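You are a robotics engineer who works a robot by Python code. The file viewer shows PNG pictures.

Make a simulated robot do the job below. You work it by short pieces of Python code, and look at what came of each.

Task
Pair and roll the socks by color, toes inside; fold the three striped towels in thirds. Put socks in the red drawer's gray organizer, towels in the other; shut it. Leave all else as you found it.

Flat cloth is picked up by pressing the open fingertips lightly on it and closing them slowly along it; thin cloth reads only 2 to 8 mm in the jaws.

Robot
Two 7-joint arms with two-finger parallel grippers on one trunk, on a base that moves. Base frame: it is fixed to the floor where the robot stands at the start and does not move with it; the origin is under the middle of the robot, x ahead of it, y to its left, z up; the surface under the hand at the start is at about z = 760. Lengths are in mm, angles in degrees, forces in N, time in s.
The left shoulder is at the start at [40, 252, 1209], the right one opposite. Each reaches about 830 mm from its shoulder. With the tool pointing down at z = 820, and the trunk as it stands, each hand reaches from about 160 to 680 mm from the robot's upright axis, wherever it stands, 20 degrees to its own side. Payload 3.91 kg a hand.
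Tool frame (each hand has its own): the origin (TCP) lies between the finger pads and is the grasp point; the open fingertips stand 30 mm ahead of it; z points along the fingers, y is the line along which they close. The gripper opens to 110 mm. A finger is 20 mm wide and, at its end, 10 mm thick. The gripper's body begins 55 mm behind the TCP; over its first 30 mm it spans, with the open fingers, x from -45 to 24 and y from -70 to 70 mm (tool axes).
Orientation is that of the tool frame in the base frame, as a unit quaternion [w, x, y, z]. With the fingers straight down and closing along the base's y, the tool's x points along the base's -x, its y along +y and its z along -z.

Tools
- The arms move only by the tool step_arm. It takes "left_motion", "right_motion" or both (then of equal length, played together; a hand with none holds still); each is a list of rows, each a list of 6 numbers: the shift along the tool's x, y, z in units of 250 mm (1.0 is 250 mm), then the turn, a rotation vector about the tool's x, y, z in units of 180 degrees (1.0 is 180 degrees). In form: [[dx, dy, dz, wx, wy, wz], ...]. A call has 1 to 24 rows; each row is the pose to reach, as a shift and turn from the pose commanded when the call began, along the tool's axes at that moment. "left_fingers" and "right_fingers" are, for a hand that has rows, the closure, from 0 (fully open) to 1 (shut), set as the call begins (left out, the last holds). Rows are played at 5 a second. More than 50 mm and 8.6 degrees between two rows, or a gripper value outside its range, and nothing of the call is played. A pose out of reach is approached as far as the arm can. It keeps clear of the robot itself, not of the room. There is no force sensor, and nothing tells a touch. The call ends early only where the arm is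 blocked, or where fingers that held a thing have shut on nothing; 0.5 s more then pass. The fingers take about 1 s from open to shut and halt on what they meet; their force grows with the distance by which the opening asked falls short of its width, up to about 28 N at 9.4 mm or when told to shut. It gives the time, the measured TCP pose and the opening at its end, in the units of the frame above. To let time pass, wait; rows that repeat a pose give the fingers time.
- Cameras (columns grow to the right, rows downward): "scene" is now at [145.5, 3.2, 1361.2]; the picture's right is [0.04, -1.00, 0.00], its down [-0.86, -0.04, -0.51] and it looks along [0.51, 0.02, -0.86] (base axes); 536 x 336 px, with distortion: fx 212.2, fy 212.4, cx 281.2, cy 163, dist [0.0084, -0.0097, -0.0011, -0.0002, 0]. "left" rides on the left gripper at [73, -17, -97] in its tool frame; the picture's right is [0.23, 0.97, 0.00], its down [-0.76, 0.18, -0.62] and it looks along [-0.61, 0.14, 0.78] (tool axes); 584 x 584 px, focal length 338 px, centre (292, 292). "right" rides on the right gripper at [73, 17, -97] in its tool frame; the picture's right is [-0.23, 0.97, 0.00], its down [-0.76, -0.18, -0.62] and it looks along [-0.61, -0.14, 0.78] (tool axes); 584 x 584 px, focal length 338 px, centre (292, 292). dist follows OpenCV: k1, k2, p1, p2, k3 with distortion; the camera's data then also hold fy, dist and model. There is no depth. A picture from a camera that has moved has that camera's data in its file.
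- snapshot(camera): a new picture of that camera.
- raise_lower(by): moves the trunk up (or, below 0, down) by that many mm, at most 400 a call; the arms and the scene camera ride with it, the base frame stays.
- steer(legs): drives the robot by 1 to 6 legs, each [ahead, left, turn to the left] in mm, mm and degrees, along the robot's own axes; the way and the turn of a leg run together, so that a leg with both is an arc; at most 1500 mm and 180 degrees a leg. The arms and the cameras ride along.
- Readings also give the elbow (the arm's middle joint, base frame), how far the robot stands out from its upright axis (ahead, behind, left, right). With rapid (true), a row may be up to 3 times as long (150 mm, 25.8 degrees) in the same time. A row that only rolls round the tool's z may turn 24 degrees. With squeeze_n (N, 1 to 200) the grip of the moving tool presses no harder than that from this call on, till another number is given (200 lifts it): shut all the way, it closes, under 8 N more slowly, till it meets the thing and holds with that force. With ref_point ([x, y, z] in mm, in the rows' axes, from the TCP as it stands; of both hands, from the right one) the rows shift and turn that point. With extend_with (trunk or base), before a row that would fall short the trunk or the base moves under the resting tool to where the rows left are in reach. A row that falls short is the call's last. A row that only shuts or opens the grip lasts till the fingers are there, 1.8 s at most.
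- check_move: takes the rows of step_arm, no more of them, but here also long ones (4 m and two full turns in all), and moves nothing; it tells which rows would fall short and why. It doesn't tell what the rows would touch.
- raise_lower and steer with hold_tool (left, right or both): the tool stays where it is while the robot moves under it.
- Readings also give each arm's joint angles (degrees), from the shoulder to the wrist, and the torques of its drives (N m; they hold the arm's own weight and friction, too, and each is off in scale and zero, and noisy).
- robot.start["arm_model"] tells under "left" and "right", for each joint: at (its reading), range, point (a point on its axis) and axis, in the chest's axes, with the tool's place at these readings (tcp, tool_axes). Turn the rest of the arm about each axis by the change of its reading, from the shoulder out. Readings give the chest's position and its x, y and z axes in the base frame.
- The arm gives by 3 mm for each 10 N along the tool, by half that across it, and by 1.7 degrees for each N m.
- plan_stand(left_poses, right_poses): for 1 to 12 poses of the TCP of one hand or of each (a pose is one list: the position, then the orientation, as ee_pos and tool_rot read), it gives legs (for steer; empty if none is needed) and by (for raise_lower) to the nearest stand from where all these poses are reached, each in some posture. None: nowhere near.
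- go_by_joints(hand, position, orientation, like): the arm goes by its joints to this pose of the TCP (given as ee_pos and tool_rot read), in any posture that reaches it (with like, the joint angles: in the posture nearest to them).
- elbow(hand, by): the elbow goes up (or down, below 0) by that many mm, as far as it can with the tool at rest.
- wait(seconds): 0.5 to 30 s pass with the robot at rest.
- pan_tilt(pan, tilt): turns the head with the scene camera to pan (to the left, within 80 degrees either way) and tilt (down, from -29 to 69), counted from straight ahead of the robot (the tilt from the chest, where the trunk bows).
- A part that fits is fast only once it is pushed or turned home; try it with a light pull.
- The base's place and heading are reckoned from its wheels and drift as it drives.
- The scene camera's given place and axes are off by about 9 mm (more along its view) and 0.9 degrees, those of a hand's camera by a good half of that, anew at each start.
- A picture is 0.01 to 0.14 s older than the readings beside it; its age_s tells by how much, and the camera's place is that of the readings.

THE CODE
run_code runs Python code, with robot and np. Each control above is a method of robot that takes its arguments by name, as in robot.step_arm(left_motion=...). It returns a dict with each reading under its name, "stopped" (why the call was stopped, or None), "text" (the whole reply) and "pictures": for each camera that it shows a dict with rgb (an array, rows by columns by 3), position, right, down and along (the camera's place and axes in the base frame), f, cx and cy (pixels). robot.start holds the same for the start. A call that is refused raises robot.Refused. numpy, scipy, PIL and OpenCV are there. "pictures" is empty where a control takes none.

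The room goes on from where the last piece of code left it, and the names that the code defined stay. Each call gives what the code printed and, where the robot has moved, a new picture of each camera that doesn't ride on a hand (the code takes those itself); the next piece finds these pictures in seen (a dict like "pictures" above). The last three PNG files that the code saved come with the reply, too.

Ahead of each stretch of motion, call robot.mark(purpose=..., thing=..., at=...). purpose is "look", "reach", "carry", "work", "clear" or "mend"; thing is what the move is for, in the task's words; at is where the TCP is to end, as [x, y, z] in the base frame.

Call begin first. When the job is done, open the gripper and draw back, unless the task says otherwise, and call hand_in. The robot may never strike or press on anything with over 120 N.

Request:
begin()

```text
The code runs in /workdir/runs/start0.
clock: 0.0
left_ee_pos: [548.9, 269.1, 822.5]
left_tool_rot: [0.002, -0.002, 1.0, -0.001]
left_opening: 110.0
left_joint angles: [54.1, 16.9, -21.4, 74.8, 26.5, -103.8, 15.8]
left_joint torques: [21.77, 4.04, 1.1, 4.02, -0.06, -0.22, 0.06]
left_elbow: [250.9, 338.0, 965.1]
right_ee_pos: [541.3, -254.4, 901.3]
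right_tool_rot: [0.0, -0.001, 1.0, -0.002]
right_opening: 110.0
right_joint angles: [72.8, 34.7, -54.3, 84.4, 59.8, -99.4, 37.9]
right_joint torques: [18.3, 2.58, 8.01, 2.97, 0.19, -0.05, -0.13]
right_elbow: [284.0, -422.1, 1057.0]
trunk travel left (down, up): [-464.0, 50.0]
robot x, y, heading: [-0.9, 2.5, 0.1]
stands out: [600.0, 280.0, 410.0, 500.0]
chest position: [21.2, 0.0, 1215.1]
chest axes: [[0.9498, 0.0, -0.3127], [0.0, 1.0, 0.0], [0.3127, 0.0, 0.9498]]
head pan, tilt: [2.5, 59.4]
at 0 s; pictures: scene
```

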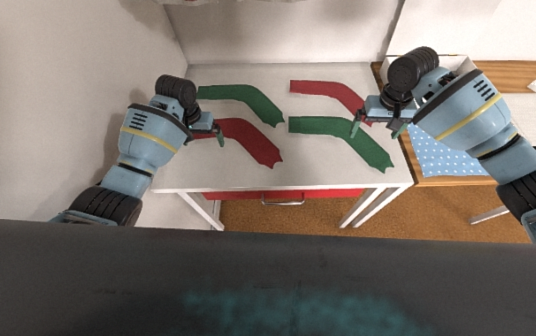

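```python
from PIL import Image
import cv2, json
print(robot.start.keys())
print(robot.start['text'] if 'text' in robot.start else '')
print(robot.start['arm_model'])
def save(p,name,scale=1):
    im=Image.fromarray(p['rgb'])
    if scale!=1: im=im.resize((int(im.width*scale),int(im.height*scale)),Image.LANCZOS)
    im.save(name)
s=robot.snapshot(camera='scene'); print(s.keys()); print({k:v for k,v in s['pictures']['scene'].items() if k!='rgb'})
save(s['pictures']['scene'],'scene0.png',3)
l=robot.snapshot(camera='left'); r=robot.snapshot(camera='right')
print({k:v for k,v in l['pictures']['left'].items() if k!='rgb'})
save(l['pictures']['left'],'l0.png',1.5);save(r['pictures']['right'],'r0.png',1.5)
```

```text
dict_keys(['stopped', 'text', 'clock', 'left_ee_pos', 'left_tool_rot', 'left_opening', 'left_joint angles', 'left_joint torques', 'left_elbow', 'right_ee_pos', 'right_tool_rot', 'right_opening', 'right_joint angles', 'right_joint torques', 'right_elbow', 'trunk travel left (down, up)', 'robot x, y, heading', 'stands out', 'chest position', 'chest axes', 'head pan, tilt', 'pictures', 'arm_model'])
clock: 0.0
left_ee_pos: [548.9, 269.1, 822.5]
left_tool_rot: [0.002, -0.002, 1.0, -0.001]
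left_opening: 110.0
left_joint angles: [54.1, 16.9, -21.4, 74.8, 26.5, -103.8, 15.8]
left_joint torques: [21.77, 4.04, 1.1, 4.02, -0.06, -0.22, 0.06]
left_elbow: [250.9, 338.0, 965.1]
right_ee_pos: [541.3, -254.4, 901.3]
right_tool_rot: [0.0, -0.001, 1.0, -0.002]
right_opening: 110.0
right_joint angles: [72.8, 34.7, -54.3, 84.4, 59.8, -99.4, 37.9]
right_joint torques: [18.3, 2.58, 8.01, 2.97, 0.19, -0.05, -0.13]
right_elbow: [284.0, -422.1, 1057.0]
trunk travel left (down, up): [-464.0, 50.0]
robot x, y, heading: [-0.9, 2.5, 0.1]
stands out: [600.0, 280.0, 410.0, 500.0]
chest position: [21.2, 0.0, 1215.1]
chest axes: [[0.9498, 0.0, -0.3127], [0.0, 1.0, 0.0], [0.3127, 0.0, 0.9498]]
head pan, tilt: [2.5, 59.4]
{'left': {'at': [54.12, 16.89, -21.45, 74.84, 26.53, -103.76, 15.83], 'range': [[-66.0, 170.0], [-23.0, 147.0], [-147.0, 147.0], [2.0, 144.0], [-164.0, 164.0], [-115.0, 115.0], [-172.0, 172.0]], 'point': [[20.0, 182.0, 0.0], [20.0, 252.0, 0.0], [97.4, 281.0, -56.0], [297.0, 338.2, -165.9], [394.3, 323.6, -136.3], [564.0, 268.9, -27.4], [581.4, 268.9, -79.6]], 'axis': [[0.0, -1.0, 0.0], [0.586, 0.0, 0.8103], [-0.7753, -0.2905, 0.5608], [0.0048, -0.8906, -0.4548], [-0.8123, 0.2618, -0.5212], [-0.2562, -0.9629, -0.0844], [-0.3158, 0.0009, 0.9488]], 'slides': [False, False, False, False, False, False, False], 'tcp': [624.0, 268.8, -207.7], 'tool_axes': [[-0.9488, -0.0031, -0.3158], [-0.0027, 1.0, -0.0018], [0.3158, -0.0009, -0.9488]]}, 'right': {'at': [72.83, 34.75, -54.27, 84.43, 59.8, -99.4, 37.92], 'range': [[-66.0, 170.0], [-23.0, 147.0], [-147.0, 147.0], [2.0, 144.0], [-164.0, 164.0], [-115.0, 115.0], [-172.0, 172.0]], 'point': [[20.0, -182.0, 0.0], [20.0, -252.0, 0.0], [98.4, -308.9, -24.2], [299.7, -421.7, -68.1], [389.0, -380.8, -37.6], [532.6, -253.7, 45.1], [549.8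, -253.9, -7.2]], 'axis': [[0.0, -1.0, 0.0], [-0.2951, 0.0, -0.9555], [0.7851, -0.5699, -0.2425], [-0.0784, -0.4799, 0.8738], [0.6877, 0.6086, 0.3959], [0.5844, -0.7876, 0.1956], [0.3128, -0.0038, -0.9498]], 'slides': [False, False, False, False, False, False, False], 'tcp': [592.0, -254.4, -135.4], 'tool_axes': [[-0.9498, -0.0022, -0.3128], [-0.0009, 1.0, -0.0043], [0.3128, -0.0038, -0.9498]]}}
dict_keys(['stopped', 'text', 'taken', 'pictures'])
{'position': array([ 145.5,    3.2, 1361.2]), 'right': array([ 0.0433, -0.9991,  0.    ]), 'down': array([-0.8596, -0.0373, -0.5096]), 'along': array([ 0.5091,  0.0221, -0.8604]), 'f': 212.2, 'cx': 281.2, 'cy': 163.0, 'fy': 212.4, 'dist': array([ 0.0084, -0.0097, -0.0011, -0.0002,  0.    ]), 'model': 'radial', 'age_s': 0.029}
{'position': array([475. , 251.6, 919.3]), 'right': array([-0.2299,  0.9732, -0.0025]), 'down': array([0.7594, 0.1809, 0.6249]), 'along': array([ 0.6087,  0.1418, -0.7806]), 'f': 337.6, 'cx': 292.0, 'cy': 292.0, 'age_s': 0.04}
at 0 s; pictures: scene0.png, l0.png, r0.png
```

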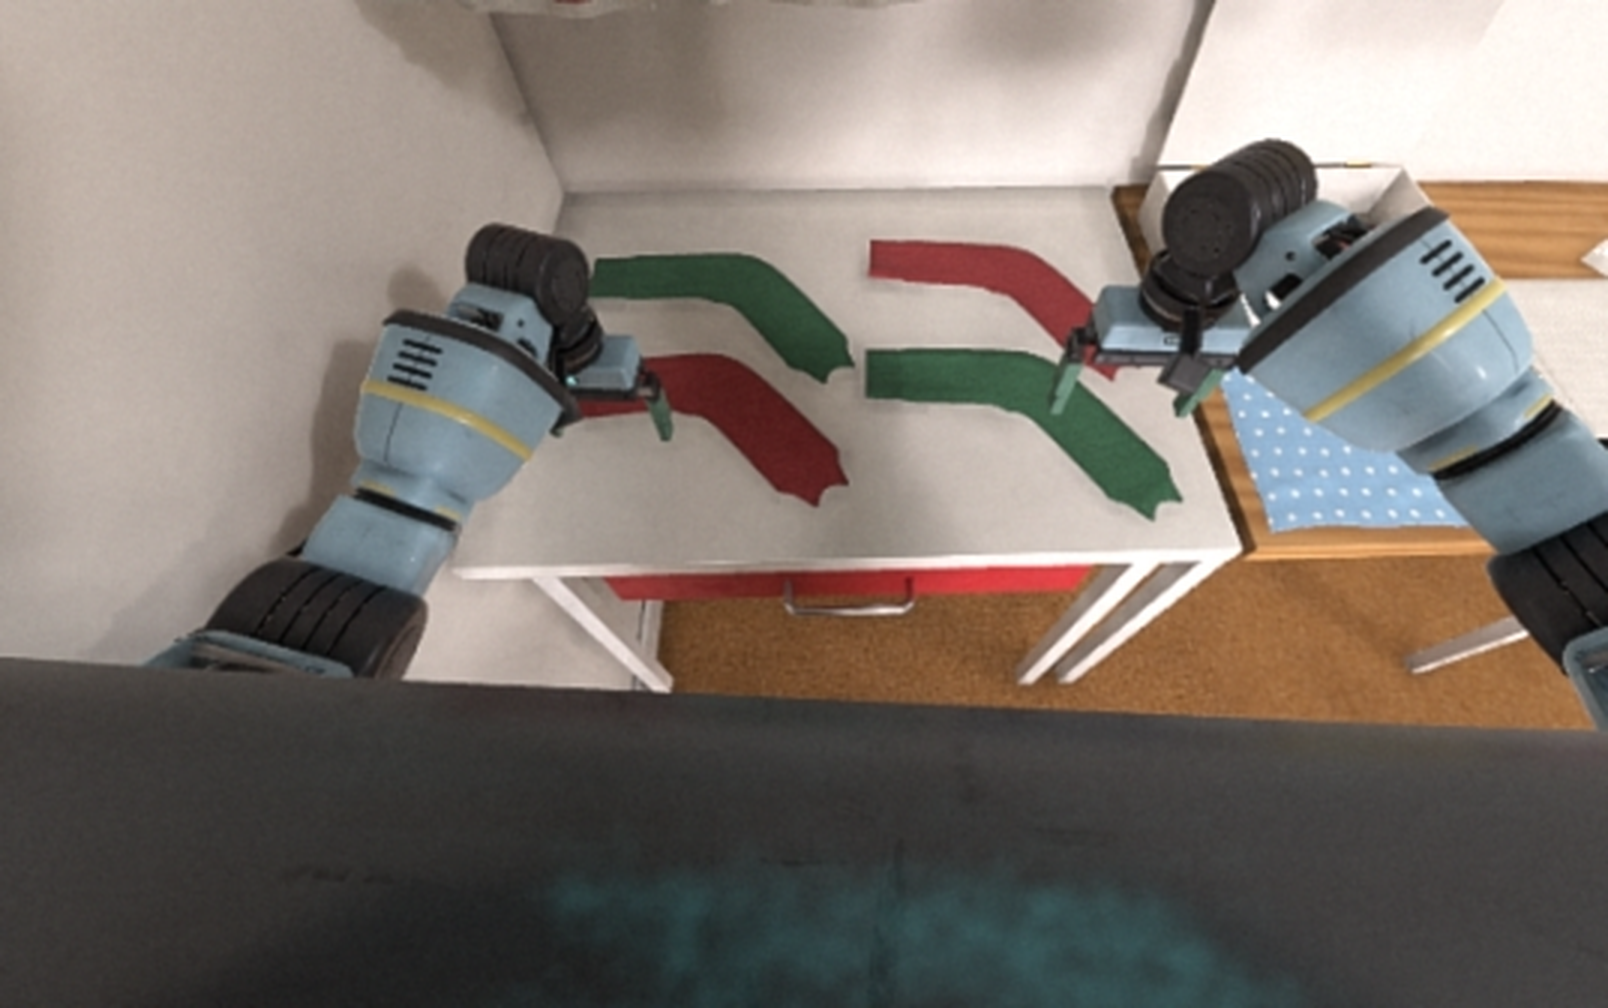

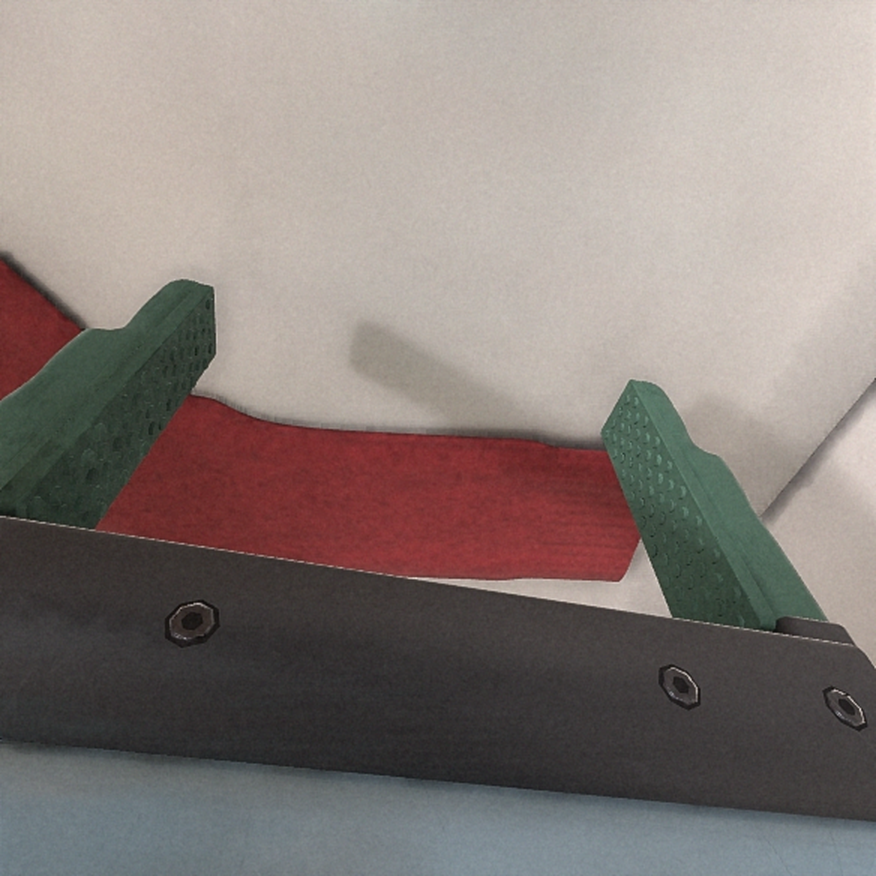

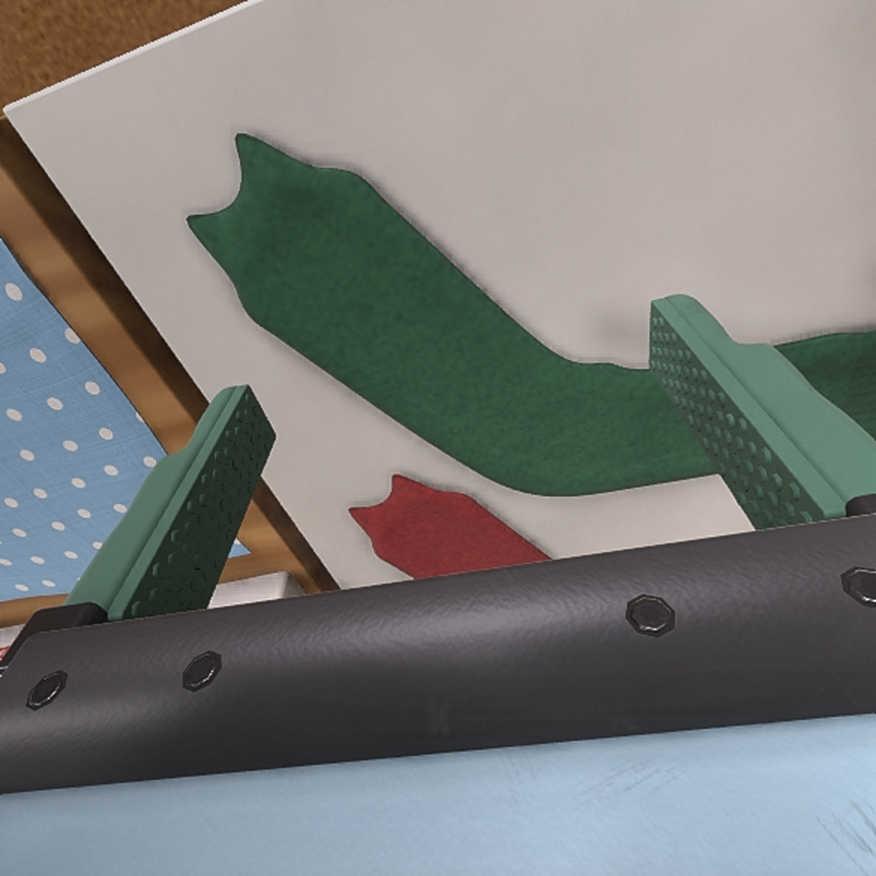

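```python
S0=s['pictures']['scene']; L0=l['pictures']['left']; R0=r['pictures']['right']
robot.mark(purpose='look',thing='striped towels',at=[541,-254,901])
a=robot.pan_tilt(pan=-50,tilt=40); print(a['text'])
S1=a['pictures']['scene']; save(S1,'s1.png',3)
```

```text
clock: 1.6
left_ee_pos: [548.9, 269.1, 822.5]
left_tool_rot: [0.002, -0.002, 1.0, -0.001]
left_opening: 110.0
left_joint angles: [54.1, 16.9, -21.4, 74.8, 26.5, -103.8, 15.8]
left_joint torques: [22.43, 4.38, 2.07, 4.06, -0.01, -0.26, 0.05]
left_elbow: [250.9, 338.0, 965.1]
right_ee_pos: [541.3, -254.4, 901.3]
right_tool_rot: [0.0, -0.001, 1.0, -0.002]
right_opening: 110.0
right_joint angles: [72.8, 34.7, -54.3, 84.4, 59.8, -99.4, 37.9]
right_joint torques: [18.26, 2.84, 7.9, 2.91, 0.22, -0.04, -0.13]
right_elbow: [284.0, -422.1, 1057.0]
trunk travel left (down, up): [-464.0, 50.0]
robot x, y, heading: [-0.9, 2.5, 0.1]
stands out: [600.0, 280.0, 410.0, 500.0]
chest position: [21.2, 0.0, 1215.1]
chest axes: [[0.9498, 0.0, -0.3127], [0.0, 1.0, 0.0], [0.3127, 0.0, 0.9498]]
head pan, tilt: [-50.0, 40.0]
Traceback (most recent call last):
  File "code2", line 5, in <module>
    S1=a['pictures']['scene']; save(S1,'s1.png',3)
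       ~~~~~~~~~~~~~^^^^^^^^^
KeyError: 'scene'
at 2 s; pictures: scene
```

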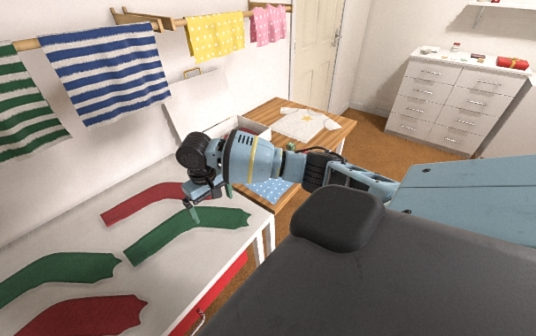

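```python
def snap(c):
    return robot.snapshot(camera=c)['pictures'][c]
S1=snap('scene'); save(S1,'s1.png',3)
a=robot.pan_tilt(pan=0,tilt=25)
S2=snap('scene'); save(S2,'s2.png',3)
print({k:v for k,v in S2.items() if k!='rgb'})
```

```text
{'position': array([ 175.4,   -0. , 1416. ]), 'right': array([ 2.e-04, -1.e+00,  0.e+00]), 'down': array([-4.232e-01, -1.000e-04, -9.060e-01]), 'along': array([ 9.060e-01,  1.000e-04, -4.232e-01]), 'f': 212.2, 'cx': 281.2, 'cy': 163.0, 'fy': 212.4, 'dist': array([ 0.0084, -0.0097, -0.0011, -0.0002,  0.    ]), 'model': 'radial', 'age_s': 0.032}
at 3 s; pictures: scene, s1.png, s2.png
```

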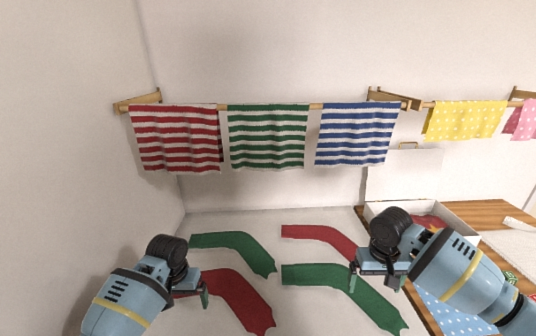

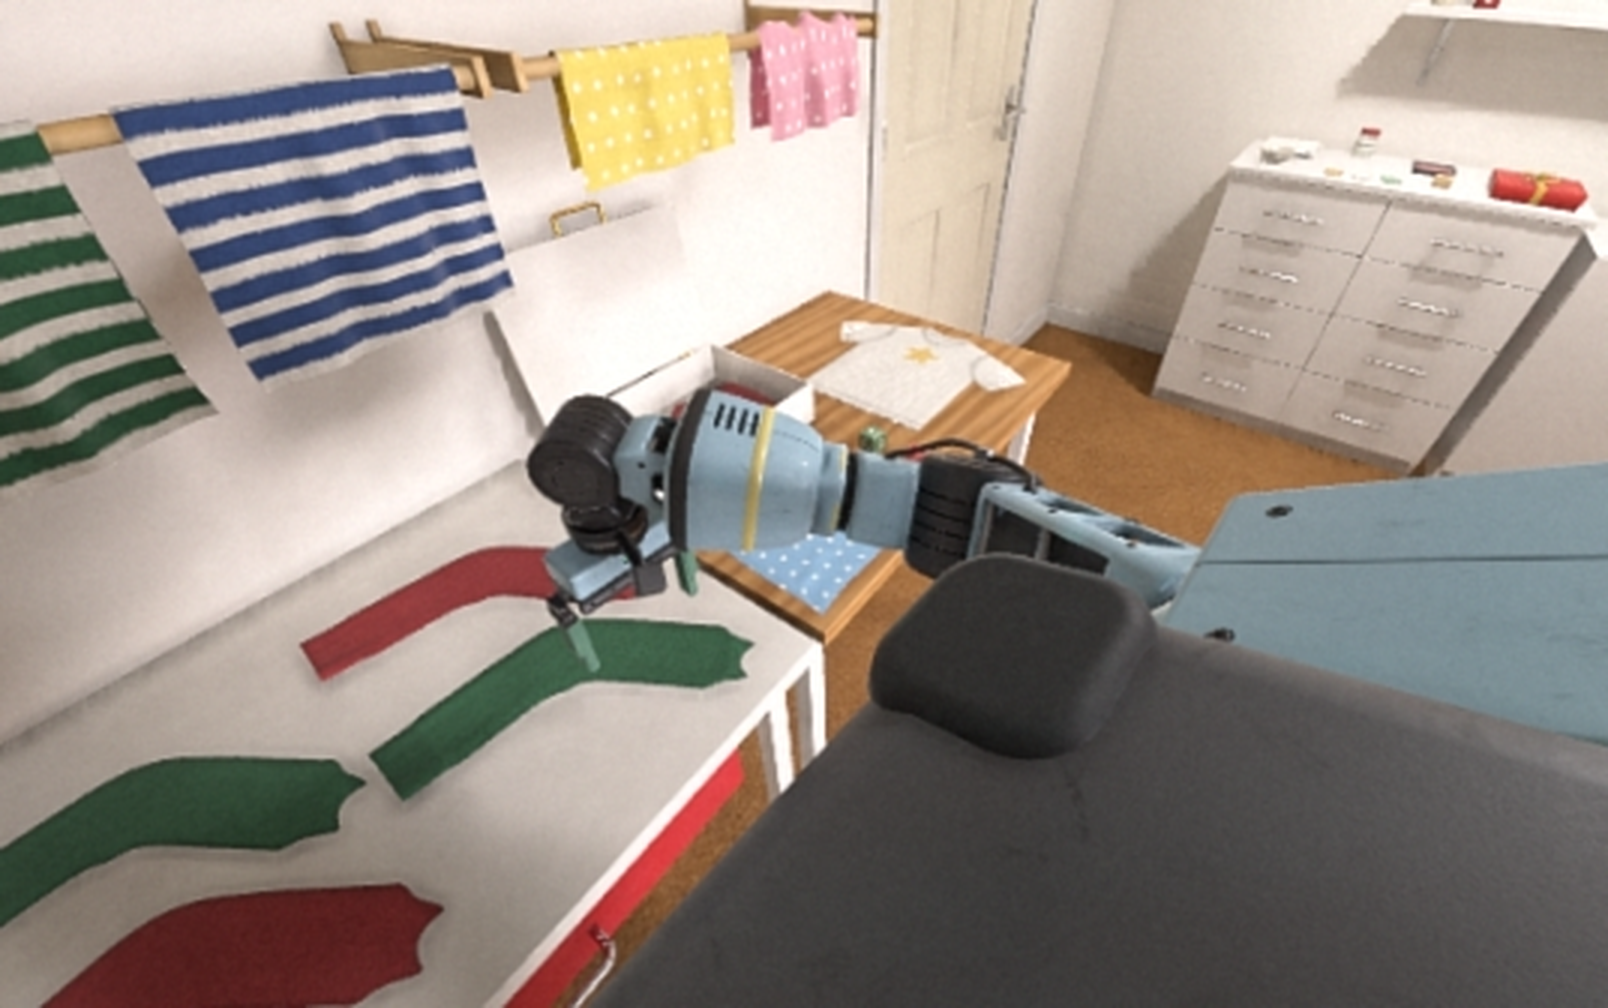

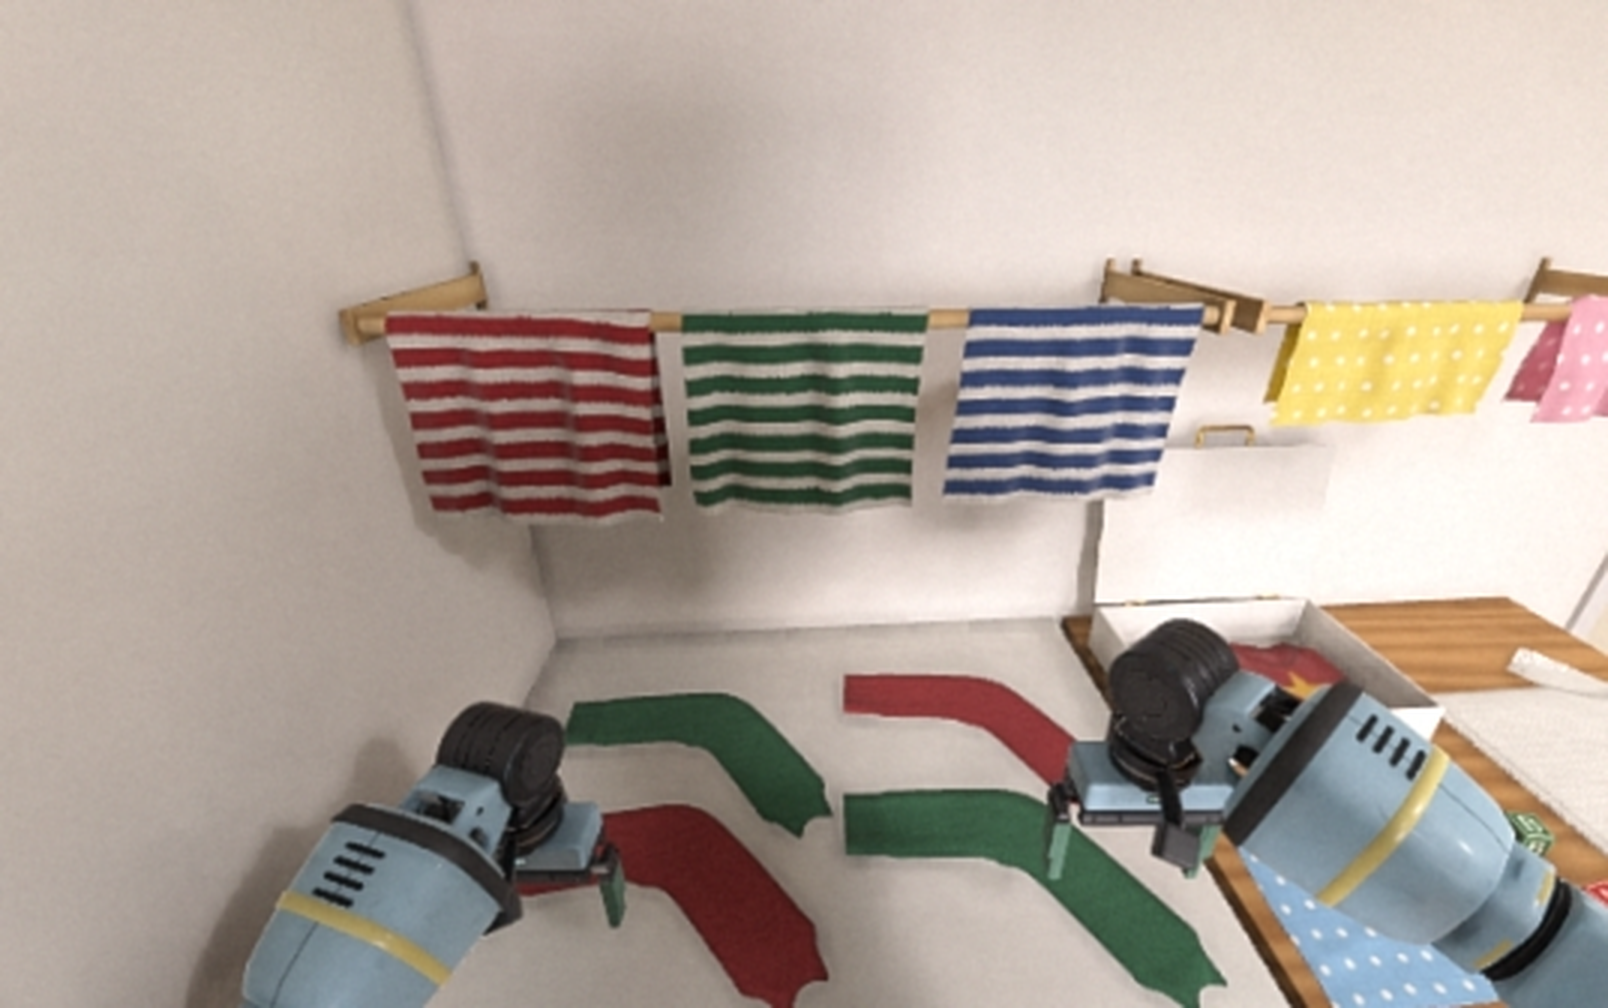

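```python
from scipy.spatial.transform import Rotation as Rot, Slerp
from PIL import ImageDraw
def ray(p,u,v):
    fy=p.get('fy',p['f'])
    if 'dist' in p:
        K=np.array([[p['f'],0,p['cx']],[0,fy,p['cy']],[0,0,1.]])
        x,y=cv2.undistortPoints(np.array([[[u,v]]],float),K,np.array(p['dist'],float))[0,0]
    else: x=(u-p['cx'])/p['f']; y=(v-p['cy'])/fy
    d=np.array(p['right'])*x+np.array(p['down'])*y+np.array(p['along'])
    return np.array(p['position'],float),d/np.linalg.norm(d)
def onz(p,u,v,z=760):
    o,d=ray(p,u,v); return o+d*(z-o[2])/d[2]
def onx(p,u,v,x):
    o,d=ray(p,u,v); return o+d*(x-o[0])/d[0]
def proj(p,P):
    P=np.asarray(P,float); q=P-np.array(p['position'])
    zc=q@np.array(p['along']); x=(q@np.array(p['right']))/zc; y=(q@np.array(p['down']))/zc
    if 'dist' in p:
        k1,k2,p1,p2,k3=p['dist']; r2=np.minimum(x*x+y*y,4); c=1+k1*r2+k2*r2**2+k3*r2**3
        x,y=x*c+2*p1*x*y+p2*(r2+2*x*x), y*c+p1*(r2+2*y*y)+2*p2*x*y
    u=p['f']*x+p['cx']; v=p.get('fy',p['f'])*y+p['cy']
    u=np.where(zc>1,u,-1e4)
    return np.stack([u,v],-1)
def tri(obs):
    A=np.zeros((3,3));b=np.zeros(3)
    rs=[ray(*o) for o in obs]
    for o,d in rs:
        M=np.eye(3)-np.outer(d,d);A+=M;b+=M@o
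    P=np.linalg.solve(A,b)
    return P,[round(float(np.linalg.norm(np.cross(P-o,d))),1) for o,d in rs]
def top(p,name=None,z=760,xr=(300,1000),yr=(-550,550),s=1.3,grid=50,pts=None):
    xs=xr[1]-np.arange(int((xr[1]-xr[0])*s))/s; ys=yr[1]-np.arange(int((yr[1]-yr[0])*s))/s
    X,Y=np.meshgrid(xs,ys,indexing='ij'); P=np.stack([X,Y,np.full_like(X,z)],-1)
    uv=proj(p,P).astype(np.float32)
    im=cv2.remap(p['rgb'],uv[...,0],uv[...,1],cv2.INTER_CUBIC)
    if name is None: return im
    I=Image.fromarray(im);D=ImageDraw.Draw(I,'RGBA')
    for x in range(int(np.ceil(xr[0]/grid)*grid),int(xr[1])+1,grid):
        D.line([(0,(xr[1]-x)*s),(I.width,(xr[1]-x)*s)],fill=(0,255,255,70)); D.text((2,(xr[1]-x)*s),str(x),fill=(255,255,0,255))
    for y in range(int(np.ceil(yr[0]/grid)*grid),int(yr[1])+1,grid):
        D.line([((yr[1]-y)*s,0),((yr[1]-y)*s,I.height)],fill=(0,255,255,70)); D.text(((yr[1]-y)*s+2,2),str(y),fill=(0,0,255,255))
    if pts is not None:
        for q in pts:
            c=((yr[1]-q[1])*s,(xr[1]-q[0])*s); D.ellipse([c[0]-3,c[1]-3,c[0]+3,c[1]+3],outline=(255,0,255,255),width=2)
    I.save(name); return im
top(S0,'t0.png'); top(S2,'t2.png'); top(R0,'tr.png',xr=(300,800),yr=(-550,50),s=2)
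for n,(u,v) in dict(fl=(455,570),fr=(1241,548),bl=(566,193),br=(1111,186)).items(): print(n,onz(S0,u/3,v/3).round())
```

```text
fl [388. 410. 760.]
fr [ 448. -397.  760.]
bl [1000.  459.  760.]
br [1053. -365.  760.]
at 3 s; pictures: t0.png, t2.png, tr.png
```

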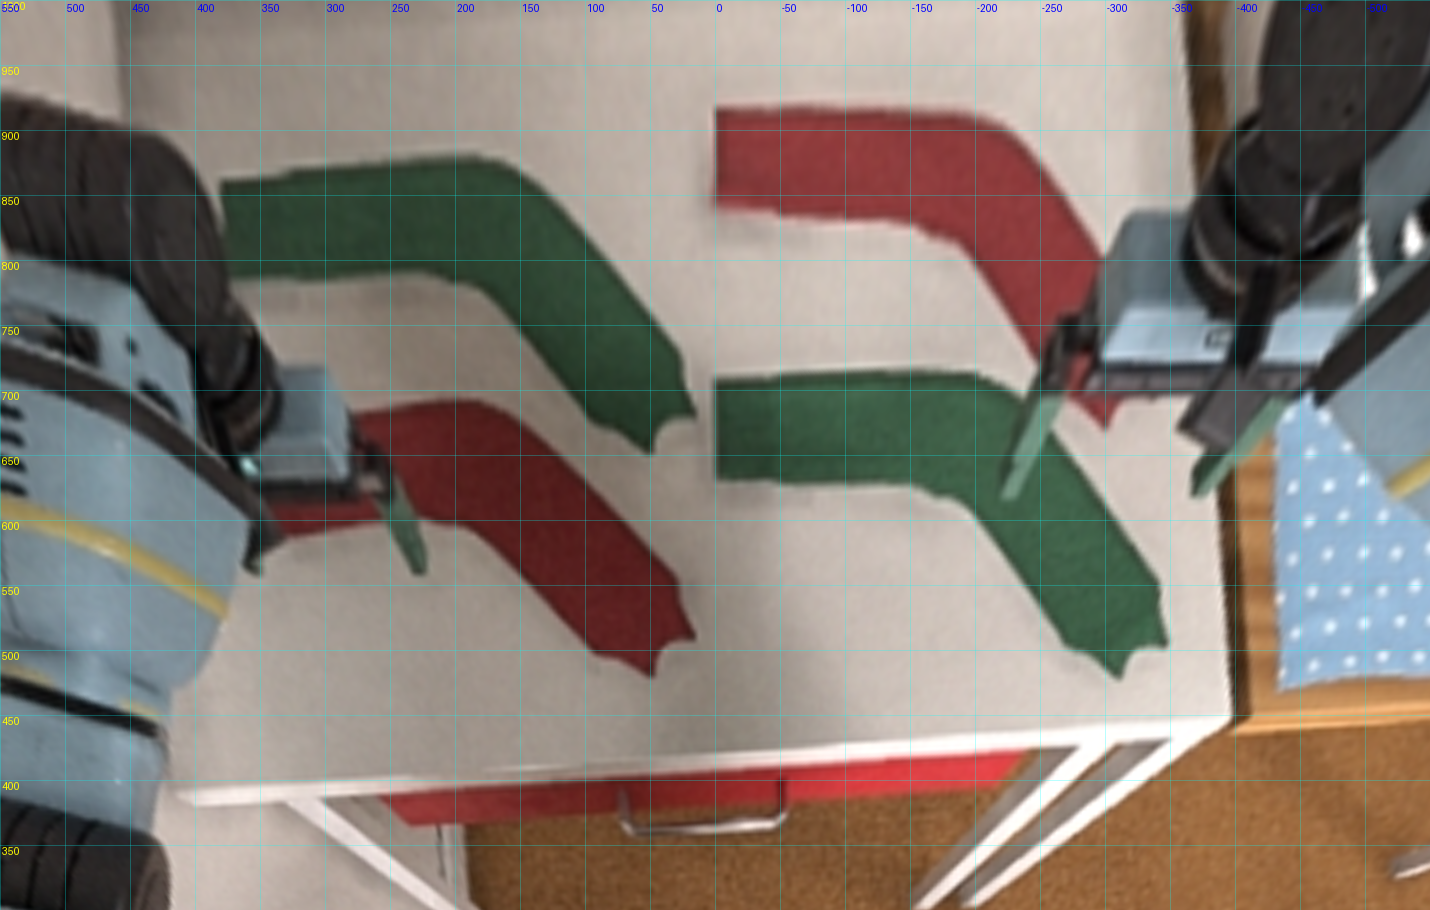

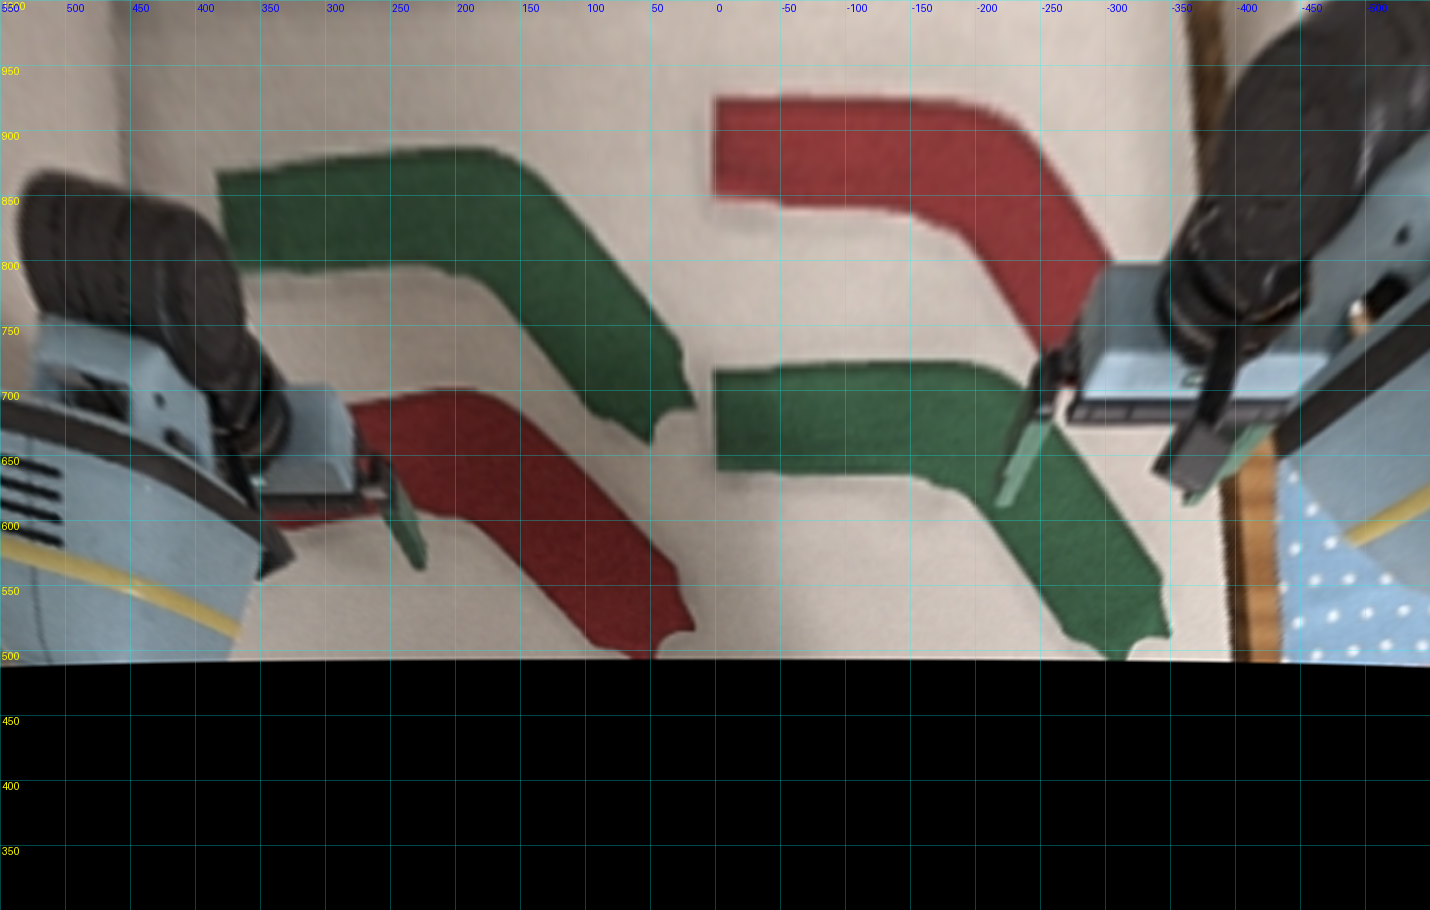

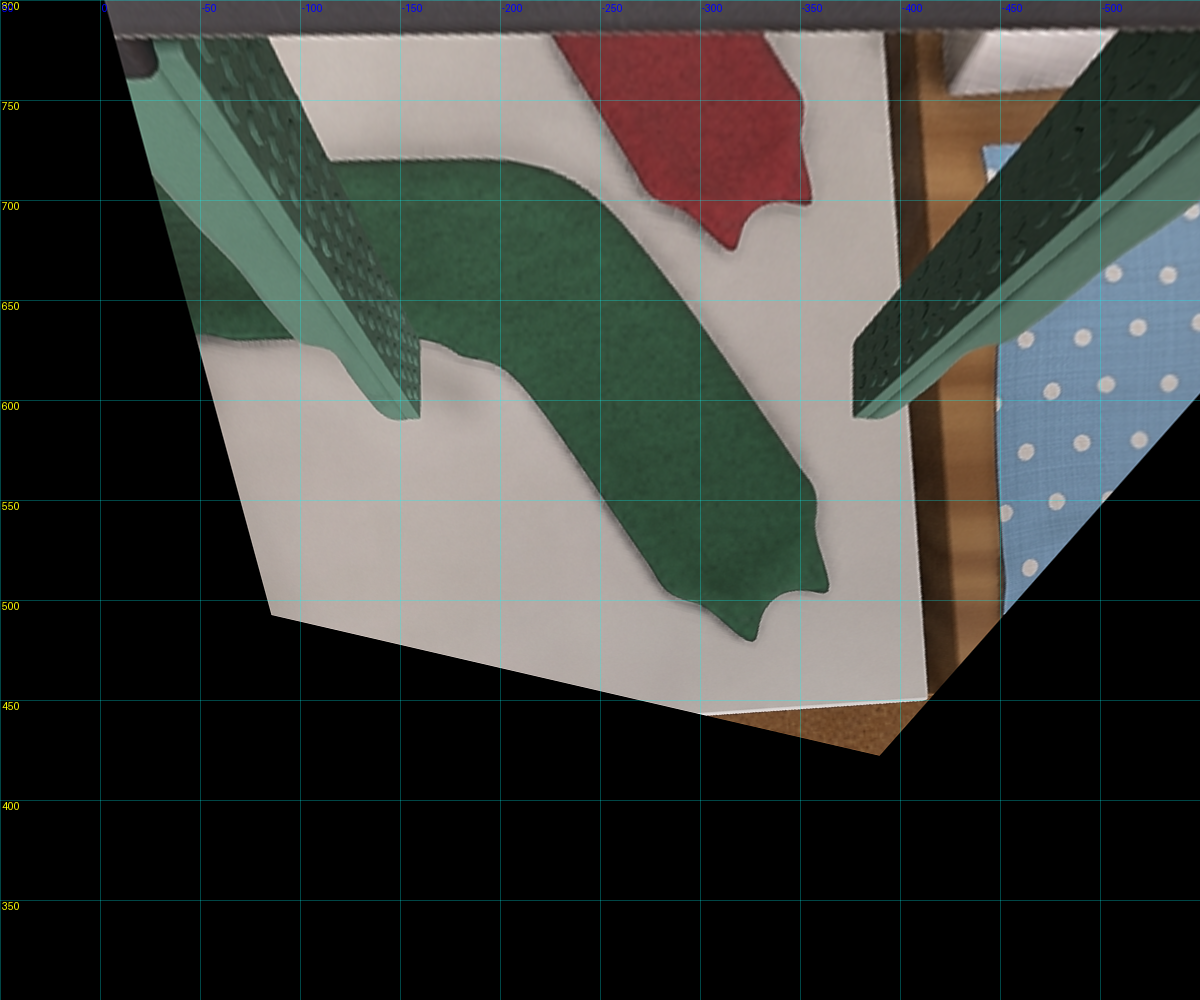

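```python
ST=dict(a)
def upd(r):
    for k,v in r.items():
        if k not in('pictures',): ST[k]=v
    return r
def q2R(q): return Rot.from_quat([q[1],q[2],q[3],q[0]])
def R2q(R):
    x,y,z,w=R.as_quat(); return [float(w),float(x),float(y),float(z)]
def pose(h): return np.array(ST[h+'_ee_pos'],float), q2R(ST[h+'_tool_rot'])
DOWN=Rot.from_matrix(np.array([[-1,0,0],[0,1,0],[0,0,-1.]]).T)
def rz(a): return Rot.from_euler('z',a,degrees=True)
def ry(a): return Rot.from_euler('y',a,degrees=True)
def rx(a): return Rot.from_euler('x',a,degrees=True)
def rel(p0,R0,p,R):
    return list(map(float,np.r_[R0.inv().apply(np.array(p,float)-p0)/250,(R0.inv()*R).as_rotvec()/np.pi]))
def chk(h,poses):
    p0,R0_=pose(h)
    r=robot.check_move(**{h+'_motion':[rel(p0,R0_,p,R) for p,R in poses]})
    return r
for P in [(300,-50,790),(200,-50,790),(150,-50,790),(100,-50,790),(250,-50,600),(180,-50,600),(120,-50,600)]:
    print(P,chk('right',[(P,DOWN)])['text'])
print(chk('left',[((880,-30,790),DOWN)]))
print(robot.plan_stand(left_poses=[[880,-30,790]+R2q(DOWN)],right_poses=[[720,-300,790]+R2q(DOWN)]))
```

```text
(300, -50, 790) every row is in reach
(200, -50, 790) every row is in reach
(150, -50, 790) every row is in reach
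(100, -50, 790) right hand would fall short: row 1 (row 1: the arm would meet the robot's body; short by 50.0 mm and 0.0 degrees; no clear posture reaches the last pose from here; it does with the base -71.0 mm ahead and 71.0 to the left; it does with the tool turned by [-21.0, 21.0, 0.0] degrees about the base axes; with extend_with the robot looks for a place from which the rows are in reach)
(250, -50, 600) every row is in reach
(180, -50, 600) every row is in reach
(120, -50, 600) every row is in reach
{'stopped': None, 'text': 'left hand would fall short: row 1 (row 1: the arm is stretched; short by 316.0 mm and 0.0 degrees; no clear posture reaches the last pose from here; it does with the base 300.0 mm ahead and 0.0 to the left and the trunk moved by -150.0; with extend_with the robot looks for a place from which the rows are in reach)', 'left hand would fall short': 'row 1 (row 1: the arm is stretched; short by 316.0 mm and 0.0 degrees; no clear posture reaches the last pose from here; it does with the base 300.0 mm ahead and 0.0 to the left and the trunk moved by -150.0; with extend_with the robot looks for a place from which the rows are in reach)', 'pictures': {}}
{'stopped': None, 'text': 'legs: [[375.0, -75.0, 0.0]]\nby: -100.0', 'legs': [[375.0, -75.0, 0.0]], 'by': -100.0, 'pictures': {}}
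at 3 s; pictures: scene
```

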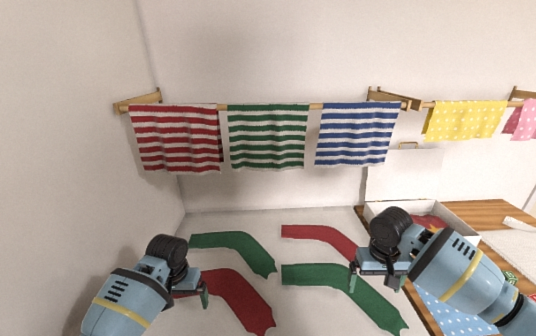

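```python
import re
def probe(z,R,x0=300,y=0):
    xs=list(range(x0,-200,-25))
    r=chk('right',[((x,y,z),R) for x in xs])['text']
    m=re.search(r'row (\d+): ([^;]*); short by ([\d.]+)',r)
    return (xs[int(m.group(1))-1],m.group(2),m.group(3)) if m else r
for z in [900,850,800,750,700,650,600,550,500,450]:
    print(z,probe(z,DOWN),probe(z,rz(90)*DOWN))
```

```text
900 (175, "the arm would meet the robot's body", '3.0') (125, "the arm would meet the robot's body", '16.0')
850 (150, "the arm would meet the robot's body", '10.0') (100, "the arm would meet the robot's body", '24.0')
800 (125, "the arm would meet the robot's body", '19.0') (100, "the arm would meet the robot's body", '6.0')
750 (100, "the arm would meet the robot's body", '24.0') (75, "the arm would meet the robot's body", '16.0')
700 (75, "the arm would meet the robot's body", '9.0') (50, "the arm would meet the robot's body", '23.0')
650 (50, "the arm would meet the robot's body", '23.0') (50, "the arm would meet the robot's body", '4.0')
600 (50, "the arm would meet the robot's body", '6.0') (0, "the arm would meet the robot's body", '27.0')
550 (75, "the arm would meet the robot's body", '3.0') (25, "the arm would meet the robot's body", '25.0')
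500 (75, "the arm would meet the robot's body", '23.0') (50, "the arm would meet the robot's body", '22.0')
450 (300, "the arm would meet the robot's body", '54.0') (300, "the arm would meet the robot's body", '52.0')
at 3 s; pictures: scene
```

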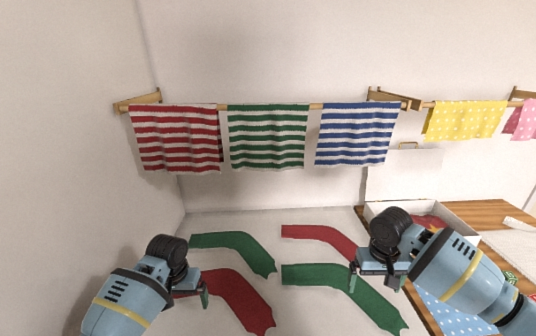

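```python
print('legs',onz(S0,660/3,690/3,0).round(),onz(S0,672/3,690/3,0).round(),onz(S0,1020/3,683/3,0).round(),onz(S0,1036/3,683/3,0).round())
for (x,y) in [(150,-150),(150,-250),(150,-300),(150,-350),(250,-150),(250,-250),(300,-250),(200,-150)]:
    zs=list(range(650,330,-20))
    r=chk('right',[((x,y,z),DOWN) for z in zs])['text']
    m=re.search(r'row (\d+): ([^;]*); short by ([\d.]+)',r)
    print(x,y,(zs[int(m.group(1))-1],m.group(2),m.group(3)) if m else r)
def crop(p,name,box,scale=8):
    u0,v0,u1,v1=box
    im=Image.fromarray(p['rgb']).crop(box).resize(((u1-u0)*scale,(v1-v0)*scale),Image.BICUBIC)
    D=ImageDraw.Draw(im,'RGBA')
    st=10 if scale>=6 else 20
    for u in range((u0//st+1)*st,u1,st):
        D.line([((u-u0+.5)*scale,0),((u-u0+.5)*scale,8)],fill=(0,0,255,255)); D.text(((u-u0+.5)*scale+2,8),str(u),fill=(0,0,255,255))
    for v in range((v0//st+1)*st,v1,st):
        D.line([(0,(v-v0+.5)*scale),(8,(v-v0+.5)*scale)],fill=(0,0,255,255)); D.text((10,(v-v0+.5)*scale-4),str(v),fill=(0,0,255,255))
    im.save(name)
crop(S0,'c0.png',(160,80,260,170),10); crop(S0,'c1.png',(335,85,435,165),10); crop(S2,'c2.png',(335,235,435,315),10)
```

```text
legs [446. 401.   0.] [447. 376.   0.] [ 493. -353.    0.] [ 495. -387.    0.]
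150 -150 (430, "the arm would meet the robot's body", '6.0')
150 -250 (370, 'the arm is stretched', '16.0')
150 -300 (370, 'the arm is stretched', '18.0')
150 -350 (390, 'the arm is stretched', '5.0')
250 -150 (410, 'the arm is stretched', '10.0')
250 -250 (390, 'the arm is stretched', '21.0')
300 -250 (410, 'the arm is stretched', '21.0')
200 -150 (390, 'the arm is stretched', '14.0')
at 3 s; pictures: scene, c0.png, c1.png, c2.png
```

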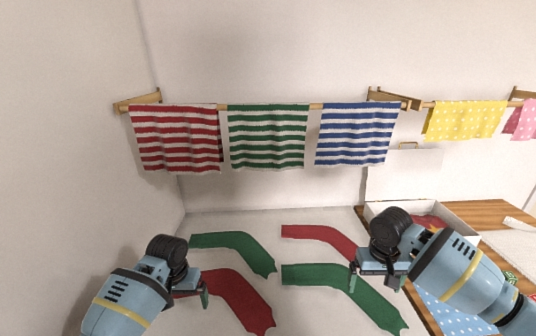

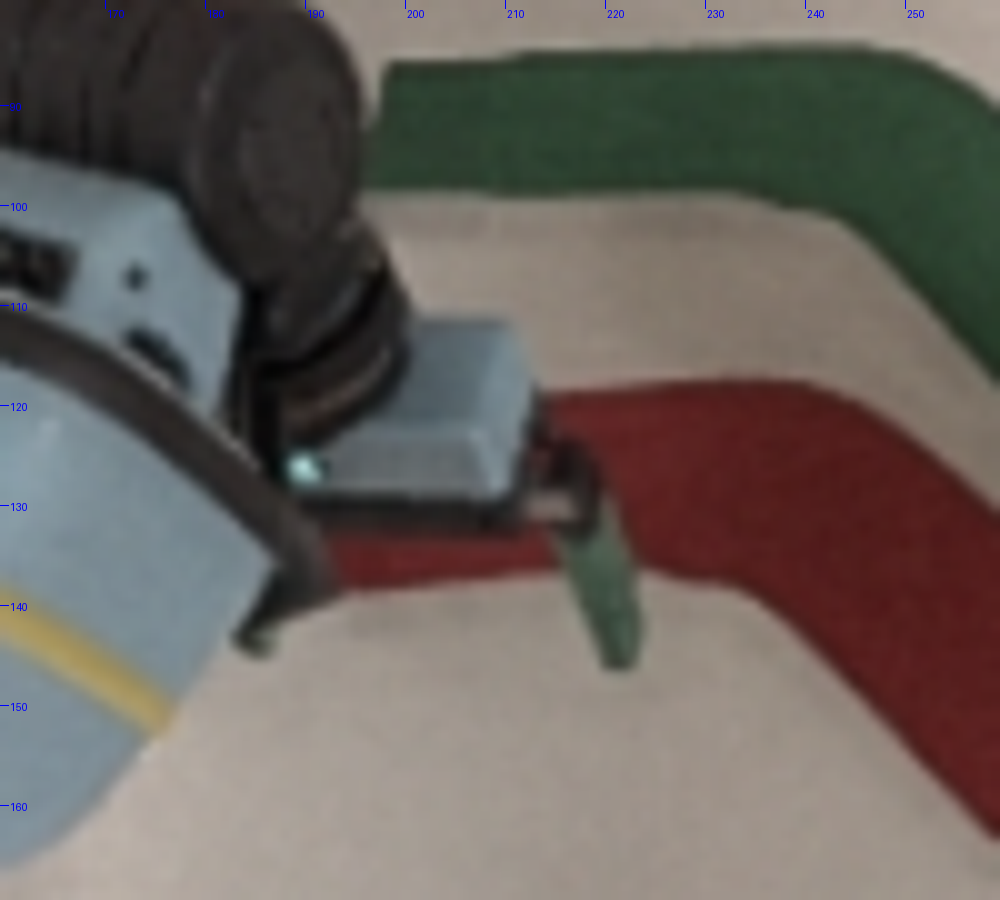

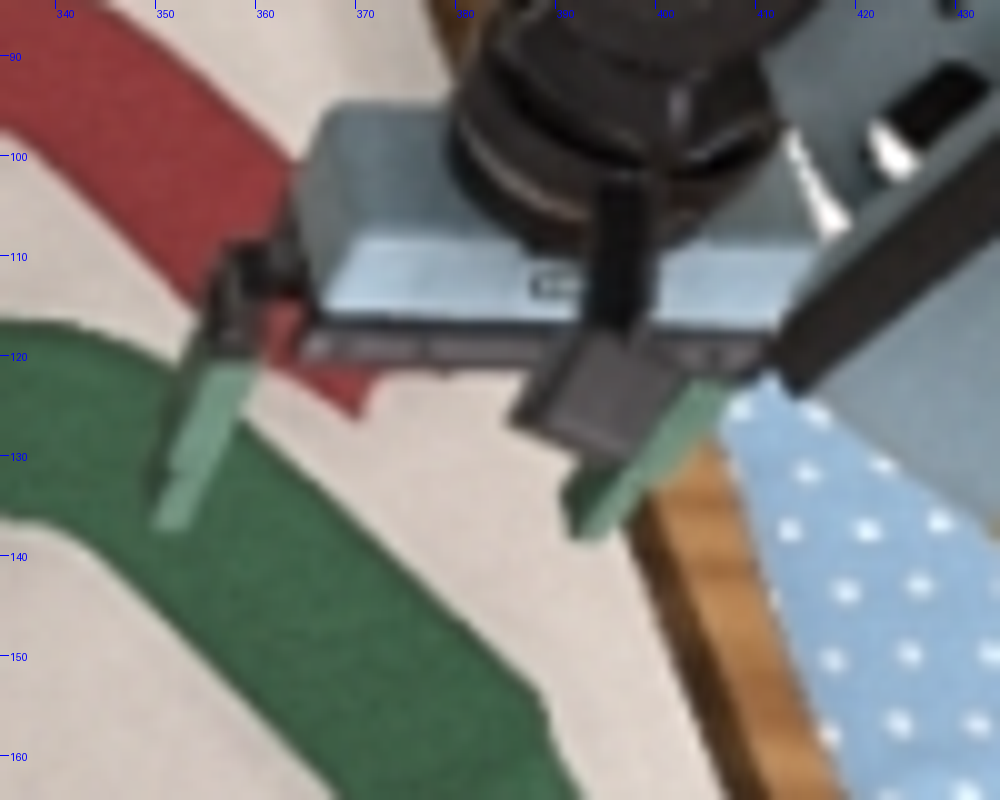

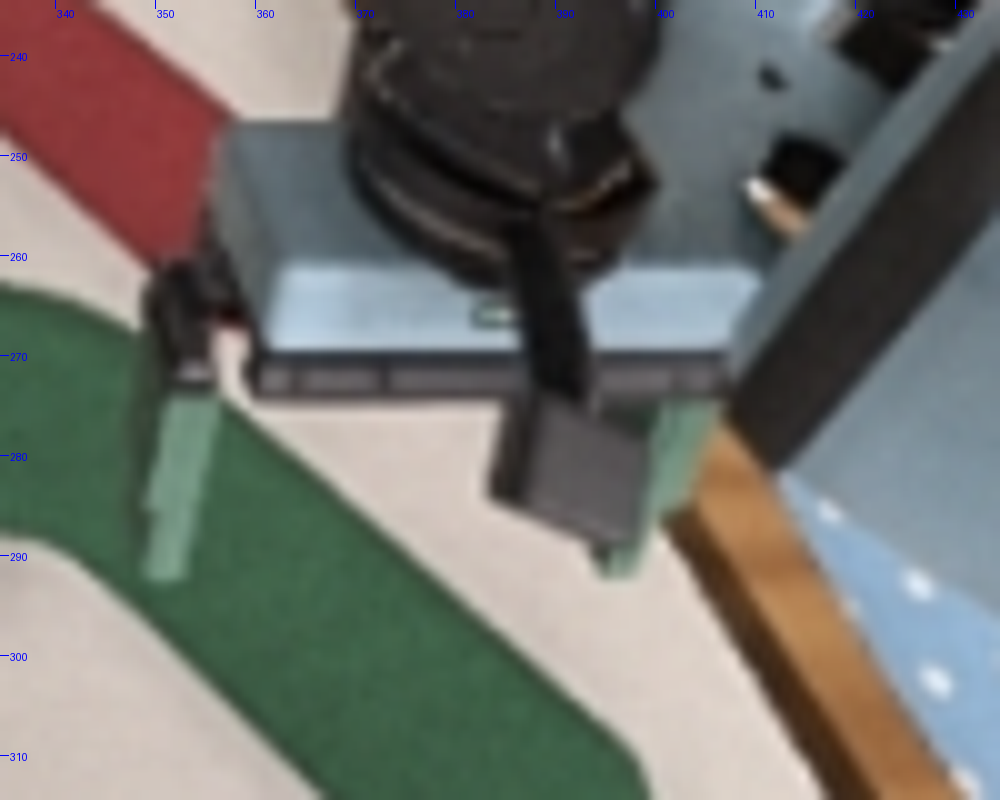

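```python
from scipy.optimize import least_squares
def corr(p,c):
    M=np.stack([p['right'],p['down'],p['along']],1)
    q=dict(p); M2=M@Rot.from_rotvec(np.radians(c[3:6])).as_matrix()
    q['position']=np.array(p['position'])+M@c[:3]; q['right'],q['down'],q['along']=M2.T
    return q
CAL=[(S0,(531.3,-194.4,871.3),(351.7,137.3),1),(S0,(531.3,-314.4,871.3),(393,138.3),1),(S2,(531.3,-194.4,871.3),(351,292.3),1),(S2,(531.3,-314.4,871.3),(396,292.2),1),
     (S0,(538.9,209.1,792.5),(221.3,146.4),1),(S0,(538.9,329.1,792.5),(185,145.3),1)]
for p,P,uv,w in CAL: print(proj(p,P)-uv)
# features seen in right hand cam
for n,(u,v) in dict(gt1=(240,134),gt2=(188,218),rt1=(396,475),rt2=(350,509),corner=(5,110)).items(): print(n,onz(R0,u/1.5,v/1.5,762).round(1))
for n,(u,v) in dict(gt1=(1153,520),gt2=(1183,499),rt1=(1114,381),corner=(1241,546)).items(): print(n,onz(S0,u/3-.33,v/3-.33,762).round(1))
top(L0,'tl.png',xr=(400,800),yr=(100,500),s=2.5,z=762)
crop(R0,'c0.png',(100,60,400,360),3)
```

```text
[ 3.63201564 -0.18871491]
[4.40862839 0.20092197]
[4.82890201 2.33254428]
[5.79427677 2.29243822]
[ 2.16471634 -0.5810331 ]
[ 2.06157655 -0.82447965]
gt1 [ 479.9 -324.1  762. ]
gt2 [ 504.4 -361.6  762. ]
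rt1 [ 674.3 -314.2  762. ]
rt2 [ 697.4 -353.   762. ]
corner [ 451.4 -410.9  762. ]
gt1 [ 477.  -310.6  762. ]
gt2 [ 504.4 -348.2  762. ]
rt1 [ 667.6 -301.8  762. ]
corner [ 450.1 -395.6  762. ]
at 3 s; pictures: tl.png, c0.png
```

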